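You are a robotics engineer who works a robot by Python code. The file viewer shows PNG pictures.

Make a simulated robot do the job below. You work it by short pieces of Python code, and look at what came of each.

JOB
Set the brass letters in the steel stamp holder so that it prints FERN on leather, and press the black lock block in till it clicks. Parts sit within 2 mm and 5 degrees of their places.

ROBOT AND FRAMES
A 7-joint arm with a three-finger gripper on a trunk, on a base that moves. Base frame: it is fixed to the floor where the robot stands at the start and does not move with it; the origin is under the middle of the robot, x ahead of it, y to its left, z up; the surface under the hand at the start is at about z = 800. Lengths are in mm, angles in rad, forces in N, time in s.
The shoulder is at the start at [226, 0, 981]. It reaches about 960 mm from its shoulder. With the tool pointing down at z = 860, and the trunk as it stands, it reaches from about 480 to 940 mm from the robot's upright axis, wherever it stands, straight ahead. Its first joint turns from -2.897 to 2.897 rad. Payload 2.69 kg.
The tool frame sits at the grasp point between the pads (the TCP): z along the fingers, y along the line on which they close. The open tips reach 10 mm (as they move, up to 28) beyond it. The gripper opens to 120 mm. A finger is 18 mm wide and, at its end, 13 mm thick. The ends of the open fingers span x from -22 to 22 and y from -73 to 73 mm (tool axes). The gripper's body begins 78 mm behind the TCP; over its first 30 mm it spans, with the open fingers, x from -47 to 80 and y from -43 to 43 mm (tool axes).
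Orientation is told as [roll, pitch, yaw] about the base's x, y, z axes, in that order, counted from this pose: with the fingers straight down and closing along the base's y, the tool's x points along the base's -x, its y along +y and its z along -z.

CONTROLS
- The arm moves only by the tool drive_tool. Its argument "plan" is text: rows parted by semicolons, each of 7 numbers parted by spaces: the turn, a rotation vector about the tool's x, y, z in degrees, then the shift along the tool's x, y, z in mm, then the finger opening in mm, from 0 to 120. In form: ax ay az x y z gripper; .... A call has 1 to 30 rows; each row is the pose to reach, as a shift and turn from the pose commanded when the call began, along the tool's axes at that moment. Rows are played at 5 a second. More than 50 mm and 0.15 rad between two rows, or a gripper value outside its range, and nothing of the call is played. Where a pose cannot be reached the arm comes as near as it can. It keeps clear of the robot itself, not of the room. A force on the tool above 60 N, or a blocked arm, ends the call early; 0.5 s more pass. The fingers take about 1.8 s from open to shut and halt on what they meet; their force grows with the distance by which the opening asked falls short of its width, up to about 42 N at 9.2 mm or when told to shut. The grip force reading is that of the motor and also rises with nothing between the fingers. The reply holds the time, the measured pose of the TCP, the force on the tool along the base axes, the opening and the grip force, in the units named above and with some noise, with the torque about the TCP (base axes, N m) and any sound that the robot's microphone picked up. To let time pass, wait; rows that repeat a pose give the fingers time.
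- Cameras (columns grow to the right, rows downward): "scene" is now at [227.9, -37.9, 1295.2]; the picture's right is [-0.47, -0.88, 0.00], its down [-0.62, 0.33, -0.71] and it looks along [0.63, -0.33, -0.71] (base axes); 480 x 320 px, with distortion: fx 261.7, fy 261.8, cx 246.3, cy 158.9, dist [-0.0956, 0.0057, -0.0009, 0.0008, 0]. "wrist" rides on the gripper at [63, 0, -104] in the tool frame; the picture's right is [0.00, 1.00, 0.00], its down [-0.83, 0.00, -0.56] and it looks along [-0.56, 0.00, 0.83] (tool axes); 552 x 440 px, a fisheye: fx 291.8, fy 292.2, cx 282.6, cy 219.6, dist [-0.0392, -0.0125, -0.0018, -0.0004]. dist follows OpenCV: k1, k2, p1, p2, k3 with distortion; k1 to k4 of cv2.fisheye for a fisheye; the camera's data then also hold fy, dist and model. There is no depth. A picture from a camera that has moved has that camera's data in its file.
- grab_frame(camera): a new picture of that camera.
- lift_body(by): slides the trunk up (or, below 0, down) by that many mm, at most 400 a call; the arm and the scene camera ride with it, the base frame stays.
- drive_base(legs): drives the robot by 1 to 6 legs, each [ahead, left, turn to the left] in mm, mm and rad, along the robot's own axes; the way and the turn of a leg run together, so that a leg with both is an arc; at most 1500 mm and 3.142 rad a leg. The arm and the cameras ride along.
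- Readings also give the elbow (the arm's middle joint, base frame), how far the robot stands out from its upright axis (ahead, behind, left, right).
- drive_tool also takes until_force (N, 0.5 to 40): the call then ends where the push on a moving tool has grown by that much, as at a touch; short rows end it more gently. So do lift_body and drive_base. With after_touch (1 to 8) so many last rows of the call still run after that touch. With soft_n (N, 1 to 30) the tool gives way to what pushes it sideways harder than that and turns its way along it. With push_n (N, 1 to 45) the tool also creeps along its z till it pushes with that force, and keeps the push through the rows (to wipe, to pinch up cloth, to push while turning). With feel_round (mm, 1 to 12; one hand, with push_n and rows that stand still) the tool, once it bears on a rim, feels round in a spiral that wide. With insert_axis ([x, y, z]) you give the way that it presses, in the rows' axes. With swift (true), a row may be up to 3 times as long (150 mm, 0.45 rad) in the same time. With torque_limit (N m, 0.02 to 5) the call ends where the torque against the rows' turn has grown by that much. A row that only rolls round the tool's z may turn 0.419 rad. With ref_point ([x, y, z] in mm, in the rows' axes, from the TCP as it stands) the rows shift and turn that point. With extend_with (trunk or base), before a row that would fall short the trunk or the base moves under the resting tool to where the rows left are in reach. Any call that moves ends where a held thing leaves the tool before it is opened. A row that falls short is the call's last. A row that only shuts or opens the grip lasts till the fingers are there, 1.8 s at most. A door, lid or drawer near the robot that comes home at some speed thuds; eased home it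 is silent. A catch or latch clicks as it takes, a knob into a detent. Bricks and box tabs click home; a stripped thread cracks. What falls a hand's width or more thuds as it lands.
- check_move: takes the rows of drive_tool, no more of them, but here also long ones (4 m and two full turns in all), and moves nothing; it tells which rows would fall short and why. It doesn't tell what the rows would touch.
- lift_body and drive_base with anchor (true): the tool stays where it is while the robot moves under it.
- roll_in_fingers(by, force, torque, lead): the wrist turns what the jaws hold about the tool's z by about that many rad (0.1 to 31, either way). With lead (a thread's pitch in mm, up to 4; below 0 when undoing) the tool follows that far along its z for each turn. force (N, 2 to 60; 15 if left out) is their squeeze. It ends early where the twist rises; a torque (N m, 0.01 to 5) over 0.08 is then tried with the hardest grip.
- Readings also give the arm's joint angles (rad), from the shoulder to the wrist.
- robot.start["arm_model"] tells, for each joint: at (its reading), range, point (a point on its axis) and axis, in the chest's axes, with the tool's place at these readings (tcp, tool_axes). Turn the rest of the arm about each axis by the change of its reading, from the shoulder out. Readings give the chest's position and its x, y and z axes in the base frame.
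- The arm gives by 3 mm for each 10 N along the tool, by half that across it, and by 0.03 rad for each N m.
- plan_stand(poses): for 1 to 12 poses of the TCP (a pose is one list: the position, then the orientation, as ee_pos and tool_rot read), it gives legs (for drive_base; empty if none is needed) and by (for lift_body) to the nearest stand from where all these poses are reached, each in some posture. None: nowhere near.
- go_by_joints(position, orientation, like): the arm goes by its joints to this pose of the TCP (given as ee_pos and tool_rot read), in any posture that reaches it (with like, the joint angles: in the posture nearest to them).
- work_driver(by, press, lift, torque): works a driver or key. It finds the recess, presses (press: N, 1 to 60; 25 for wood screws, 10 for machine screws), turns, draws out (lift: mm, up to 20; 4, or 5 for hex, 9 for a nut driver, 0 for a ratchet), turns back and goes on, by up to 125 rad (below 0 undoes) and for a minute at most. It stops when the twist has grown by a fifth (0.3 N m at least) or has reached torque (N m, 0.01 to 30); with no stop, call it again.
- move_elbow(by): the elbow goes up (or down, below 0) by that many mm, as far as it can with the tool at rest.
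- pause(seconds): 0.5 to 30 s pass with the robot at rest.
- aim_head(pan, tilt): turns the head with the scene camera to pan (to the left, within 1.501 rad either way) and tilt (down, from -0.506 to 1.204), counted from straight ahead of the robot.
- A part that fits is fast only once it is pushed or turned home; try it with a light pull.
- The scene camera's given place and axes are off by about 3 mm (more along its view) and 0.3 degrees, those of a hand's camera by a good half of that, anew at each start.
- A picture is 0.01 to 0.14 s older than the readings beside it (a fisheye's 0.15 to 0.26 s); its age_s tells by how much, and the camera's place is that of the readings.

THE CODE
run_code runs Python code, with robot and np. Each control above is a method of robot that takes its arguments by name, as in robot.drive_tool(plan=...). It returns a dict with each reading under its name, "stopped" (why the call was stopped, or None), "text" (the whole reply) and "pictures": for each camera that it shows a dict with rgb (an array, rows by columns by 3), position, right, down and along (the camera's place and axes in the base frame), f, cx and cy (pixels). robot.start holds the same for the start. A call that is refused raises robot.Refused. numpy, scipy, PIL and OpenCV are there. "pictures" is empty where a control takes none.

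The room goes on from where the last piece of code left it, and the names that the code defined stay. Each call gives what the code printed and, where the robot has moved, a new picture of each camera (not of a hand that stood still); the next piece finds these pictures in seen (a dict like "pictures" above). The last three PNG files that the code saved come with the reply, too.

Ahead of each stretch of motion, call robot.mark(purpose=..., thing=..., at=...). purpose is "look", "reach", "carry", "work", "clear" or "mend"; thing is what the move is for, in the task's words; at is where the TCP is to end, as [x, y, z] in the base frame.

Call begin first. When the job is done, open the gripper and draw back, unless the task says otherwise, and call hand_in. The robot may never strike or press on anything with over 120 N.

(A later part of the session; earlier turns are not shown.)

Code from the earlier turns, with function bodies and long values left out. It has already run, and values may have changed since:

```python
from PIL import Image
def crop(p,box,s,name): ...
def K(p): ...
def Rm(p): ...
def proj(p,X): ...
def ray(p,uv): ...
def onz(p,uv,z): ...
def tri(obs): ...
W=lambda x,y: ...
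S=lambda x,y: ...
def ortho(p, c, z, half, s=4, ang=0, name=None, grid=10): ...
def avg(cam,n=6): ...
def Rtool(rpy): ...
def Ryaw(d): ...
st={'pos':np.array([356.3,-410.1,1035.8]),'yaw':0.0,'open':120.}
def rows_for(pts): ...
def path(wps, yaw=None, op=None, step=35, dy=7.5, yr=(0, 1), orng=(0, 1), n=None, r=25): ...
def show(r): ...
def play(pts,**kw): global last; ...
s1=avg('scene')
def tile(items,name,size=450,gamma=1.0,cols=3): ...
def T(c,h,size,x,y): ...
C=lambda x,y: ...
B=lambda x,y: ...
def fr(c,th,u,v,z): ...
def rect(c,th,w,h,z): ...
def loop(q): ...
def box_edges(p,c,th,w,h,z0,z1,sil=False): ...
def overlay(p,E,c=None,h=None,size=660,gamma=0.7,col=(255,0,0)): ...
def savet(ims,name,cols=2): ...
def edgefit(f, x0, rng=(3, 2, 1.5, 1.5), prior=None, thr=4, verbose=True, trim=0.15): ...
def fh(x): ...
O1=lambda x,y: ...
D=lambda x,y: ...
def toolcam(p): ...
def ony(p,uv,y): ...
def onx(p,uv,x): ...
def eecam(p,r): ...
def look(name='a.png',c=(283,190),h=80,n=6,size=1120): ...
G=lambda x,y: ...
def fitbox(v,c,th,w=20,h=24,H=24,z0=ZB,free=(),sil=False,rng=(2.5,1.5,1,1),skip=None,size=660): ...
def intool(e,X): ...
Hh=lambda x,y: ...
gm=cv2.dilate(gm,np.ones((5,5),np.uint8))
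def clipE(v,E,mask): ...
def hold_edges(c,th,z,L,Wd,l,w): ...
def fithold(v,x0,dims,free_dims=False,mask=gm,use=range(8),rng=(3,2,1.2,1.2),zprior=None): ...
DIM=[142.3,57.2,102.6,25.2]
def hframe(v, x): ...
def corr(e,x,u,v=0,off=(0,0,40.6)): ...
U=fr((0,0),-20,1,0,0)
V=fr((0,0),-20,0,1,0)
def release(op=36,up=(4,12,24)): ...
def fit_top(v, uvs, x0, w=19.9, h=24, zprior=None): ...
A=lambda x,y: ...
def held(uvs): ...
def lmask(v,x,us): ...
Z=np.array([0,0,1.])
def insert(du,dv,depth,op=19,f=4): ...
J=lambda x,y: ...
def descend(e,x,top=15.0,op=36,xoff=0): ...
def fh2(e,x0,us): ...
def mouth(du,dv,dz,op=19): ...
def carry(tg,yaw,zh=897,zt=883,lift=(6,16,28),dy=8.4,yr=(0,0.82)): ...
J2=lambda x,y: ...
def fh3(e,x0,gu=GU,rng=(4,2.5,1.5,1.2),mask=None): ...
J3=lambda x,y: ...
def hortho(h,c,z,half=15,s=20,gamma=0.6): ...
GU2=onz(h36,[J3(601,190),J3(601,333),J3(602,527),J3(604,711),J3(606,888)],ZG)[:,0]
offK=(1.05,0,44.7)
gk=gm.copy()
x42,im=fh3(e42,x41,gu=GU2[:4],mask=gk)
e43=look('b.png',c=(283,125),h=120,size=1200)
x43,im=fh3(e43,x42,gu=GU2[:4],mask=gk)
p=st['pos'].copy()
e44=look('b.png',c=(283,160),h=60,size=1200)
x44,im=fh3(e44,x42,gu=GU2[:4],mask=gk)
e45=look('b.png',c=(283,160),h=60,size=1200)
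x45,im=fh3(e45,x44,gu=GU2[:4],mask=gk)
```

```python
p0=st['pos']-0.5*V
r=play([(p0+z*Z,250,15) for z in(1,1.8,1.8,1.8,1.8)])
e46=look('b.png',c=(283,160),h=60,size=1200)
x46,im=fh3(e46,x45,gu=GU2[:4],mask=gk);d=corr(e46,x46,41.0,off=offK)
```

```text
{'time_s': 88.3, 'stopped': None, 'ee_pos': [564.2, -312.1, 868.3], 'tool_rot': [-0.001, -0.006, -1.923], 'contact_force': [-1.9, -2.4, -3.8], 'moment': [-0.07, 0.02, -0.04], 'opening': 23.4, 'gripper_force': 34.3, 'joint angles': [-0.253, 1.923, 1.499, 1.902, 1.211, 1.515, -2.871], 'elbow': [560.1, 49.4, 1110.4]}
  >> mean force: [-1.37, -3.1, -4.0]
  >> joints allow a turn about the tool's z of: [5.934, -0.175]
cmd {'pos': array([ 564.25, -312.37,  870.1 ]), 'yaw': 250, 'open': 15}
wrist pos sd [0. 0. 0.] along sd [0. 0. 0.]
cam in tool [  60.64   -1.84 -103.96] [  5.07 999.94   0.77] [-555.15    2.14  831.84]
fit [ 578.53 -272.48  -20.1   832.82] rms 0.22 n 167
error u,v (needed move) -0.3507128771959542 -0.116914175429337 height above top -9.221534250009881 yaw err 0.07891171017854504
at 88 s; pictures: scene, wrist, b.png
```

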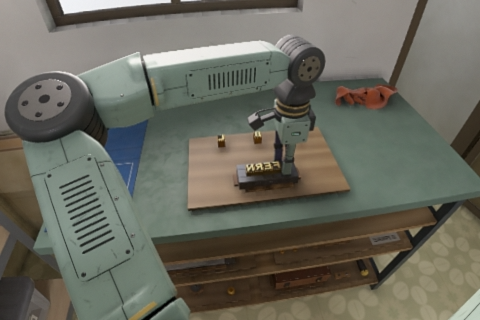

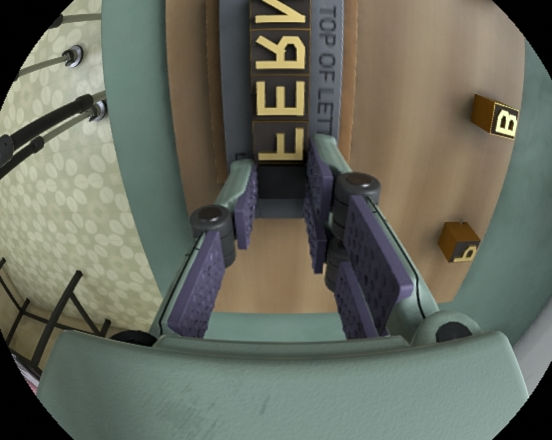

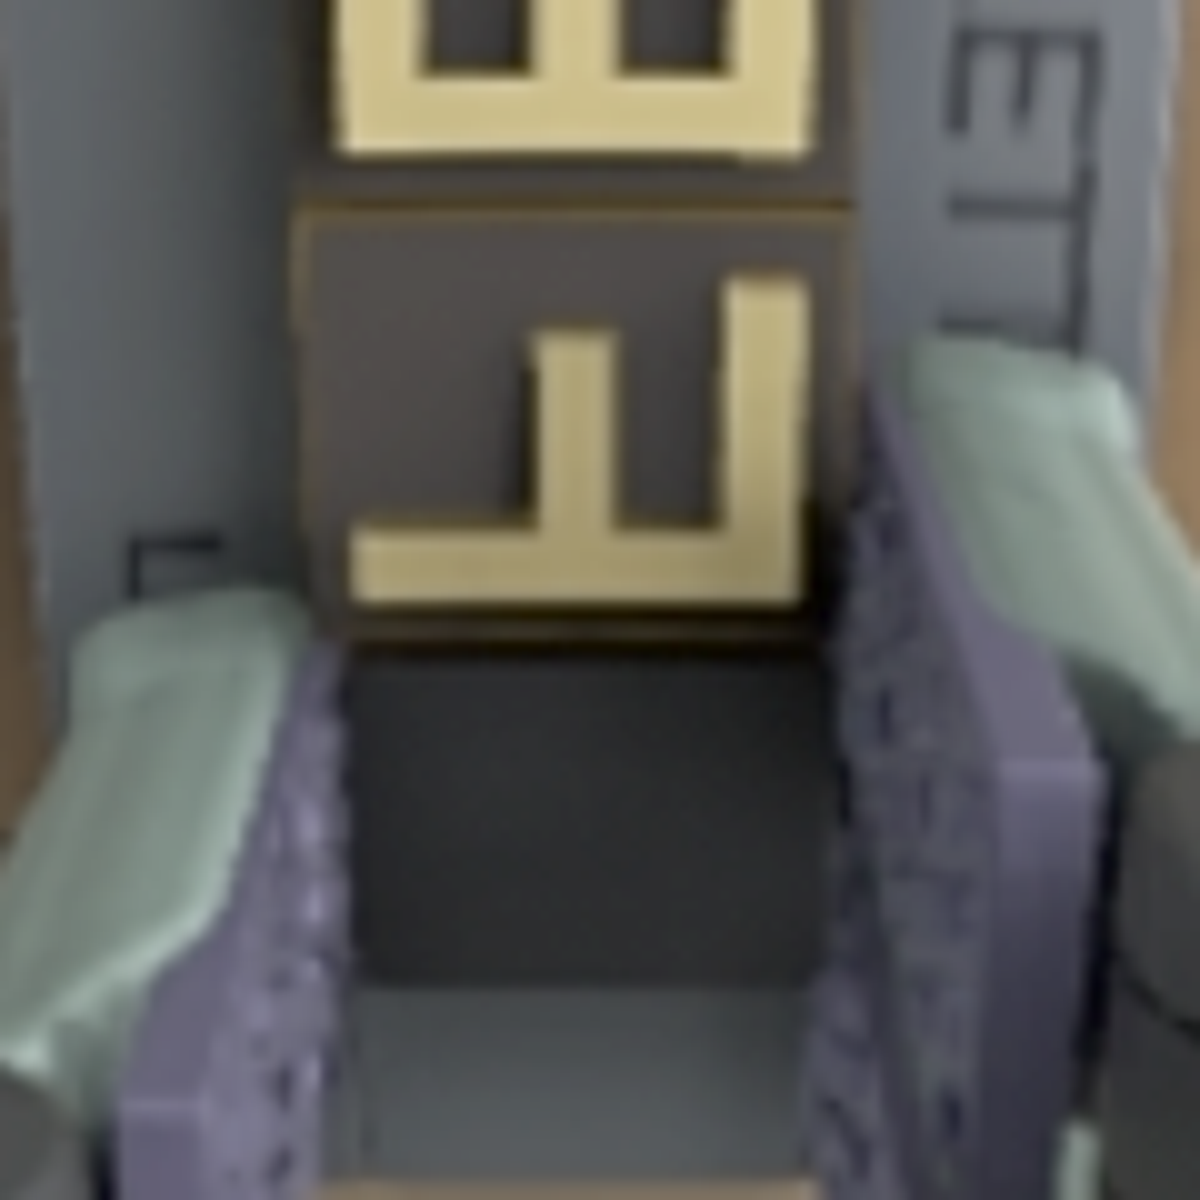

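```python
p=p0+0.4*Z+0.6*U
end=p-45*U-15*V+100*Z
robot.mark(purpose='clear',thing='black lock block',at=[*map(float,end)])
pts=[(p,250,15),(p,250,38),(p+6*Z,250,40),(p+18*Z,250,46)]
s_=dict(st);st.update(pos=pts[-1][0],open=46)
pts+=path([p+55*Z,end],op=85,step=22,r=20);st.update(s_)
r=play(pts+[pts[-1]])
e47=look('a.png',c=(300,120),h=90,size=1080);s4=avg('scene')
tile([(s1,(268,165),85),(s4,(268,165),85)],'b.png',size=680,cols=2)
```

```text
{'time_s': 90.9, 'stopped': None, 'ee_pos': [565.6, -264.6, 968.7], 'tool_rot': [-0.001, -0.002, -1.924], 'contact_force': [-0.4, -0.1, -0.3], 'moment': [0.01, 0.0, 0.02], 'opening': 84.7, 'gripper_force': 0.1, 'joint angles': [-0.393, 2.025, 1.295, 1.866, 1.052, 1.676, -2.786], 'elbow': [533.2, 92.5, 1150.1]}
  >> joints allow a turn about the tool's z of: [5.934, -0.175]
cmd {'pos': array([ 565.34, -265.52,  968.7 ]), 'yaw': np.float64(250.0), 'open': np.float64(85.0)}
wrist pos sd [0. 0. 0.] along sd [0. 0. 0.]
cam in tool [  62.47   -0.94 -105.72] [  6.19 999.99  -0.31] [-556.38    3.74  830.91]
scene pos sd [0. 0. 0.] along sd [0. 0. 0.]
at 91 s; pictures: scene, wrist, a.png, b.png
```

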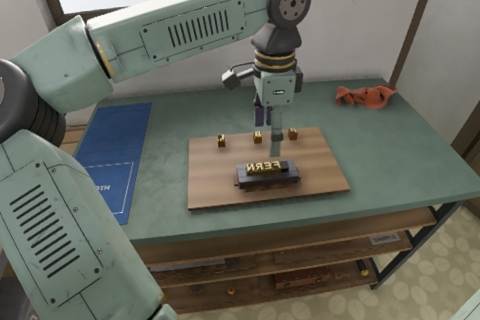

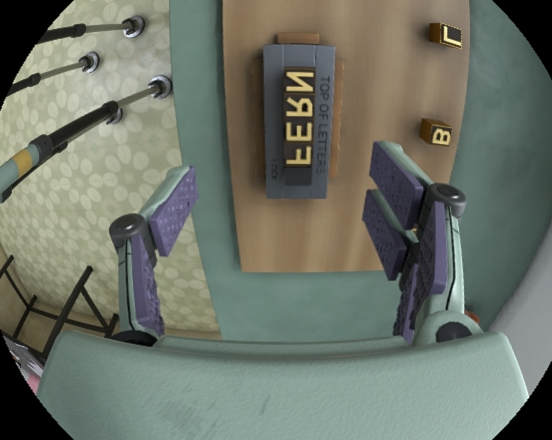

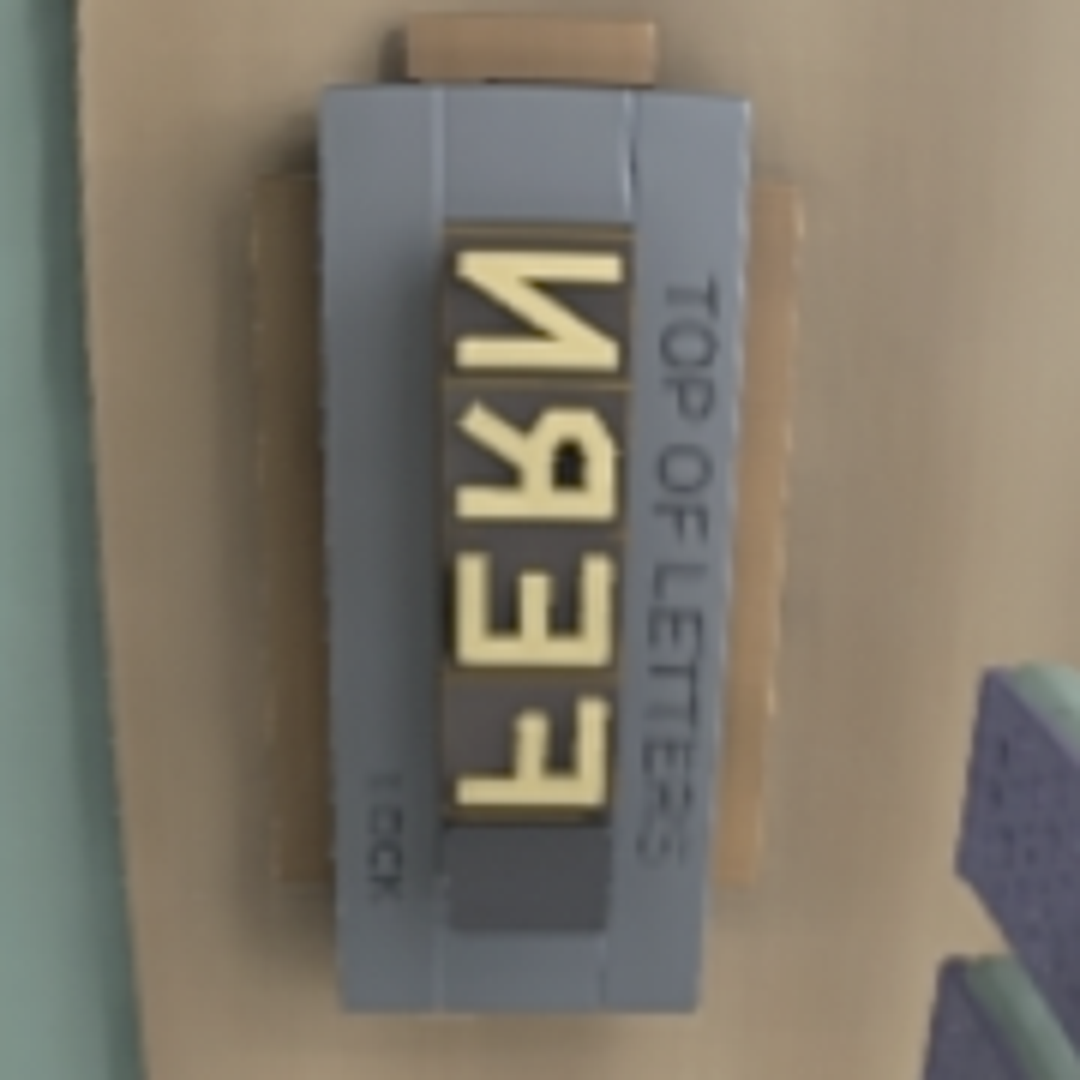

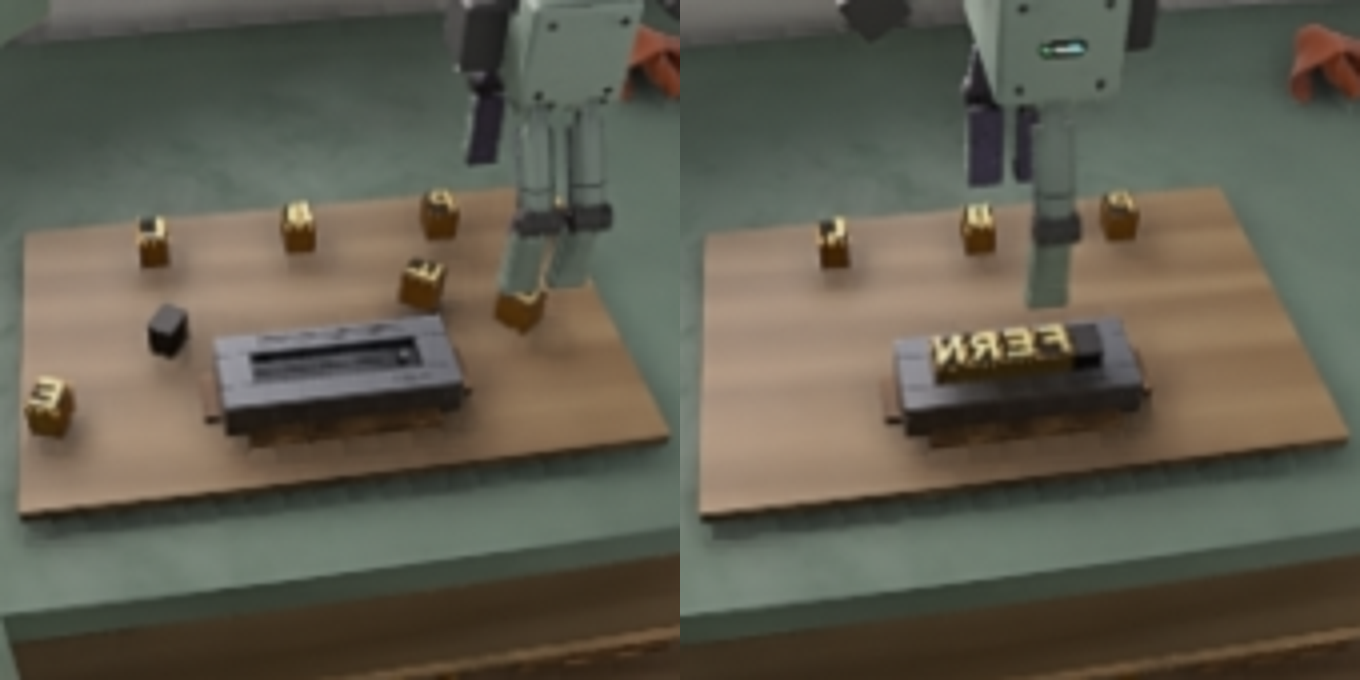

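```python
x47,_=fithold(e47,x46,DIM,mask=gm*0,use=(0,1,2,3),rng=(5,3,2,1.2));h47=hframe(e47,x47)
J4=lambda x,y:T((300,120),90,1080,x,y)
g=onz(h47,[J4(538,369),J4(536,521),J4(533,665),J4(531,806)],18);print('centres u',g[:,0]-7.5,'v',g[:,1])
print('lock far edge',onz(h47,J4(526,934),14.3))
im=hortho(h47,(0,0),17,(75,32),8,0.8);Image.fromarray(np.vstack([im,im[:,::-1]])).save('a.png')
```

```text
fit [ 577.22 -271.74  -20.33  831.24] rms 0.24 n 119
centres u [-40.74 -20.2   -0.1   20.54] v [-0.47 -0.36 -0.34 -0.14]
lock far edge [49.84 -0.13 14.3 ]
at 91 s; pictures: a.png
```

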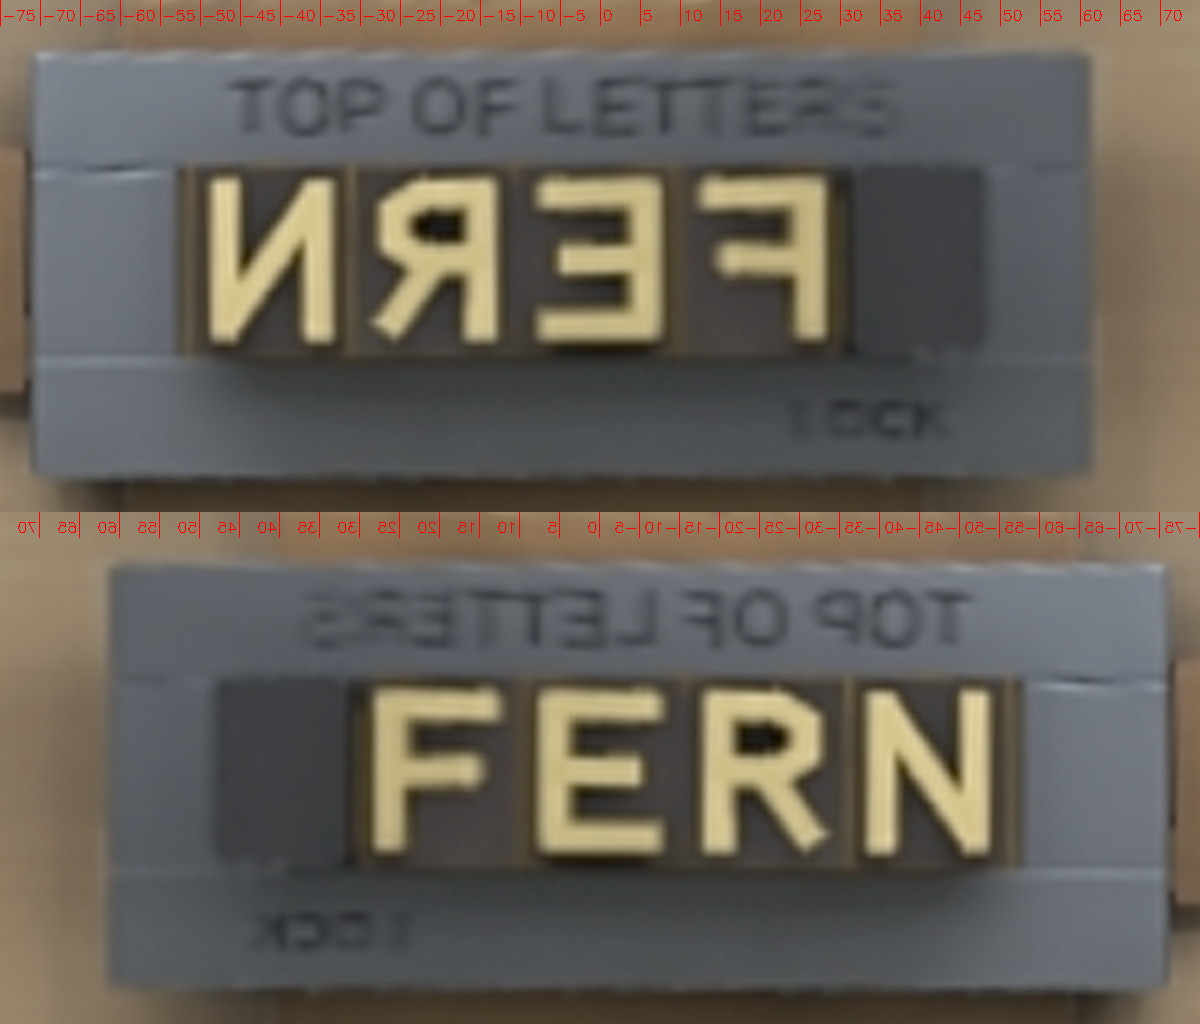

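Request:
hand_in()

```text
Handed in.
```

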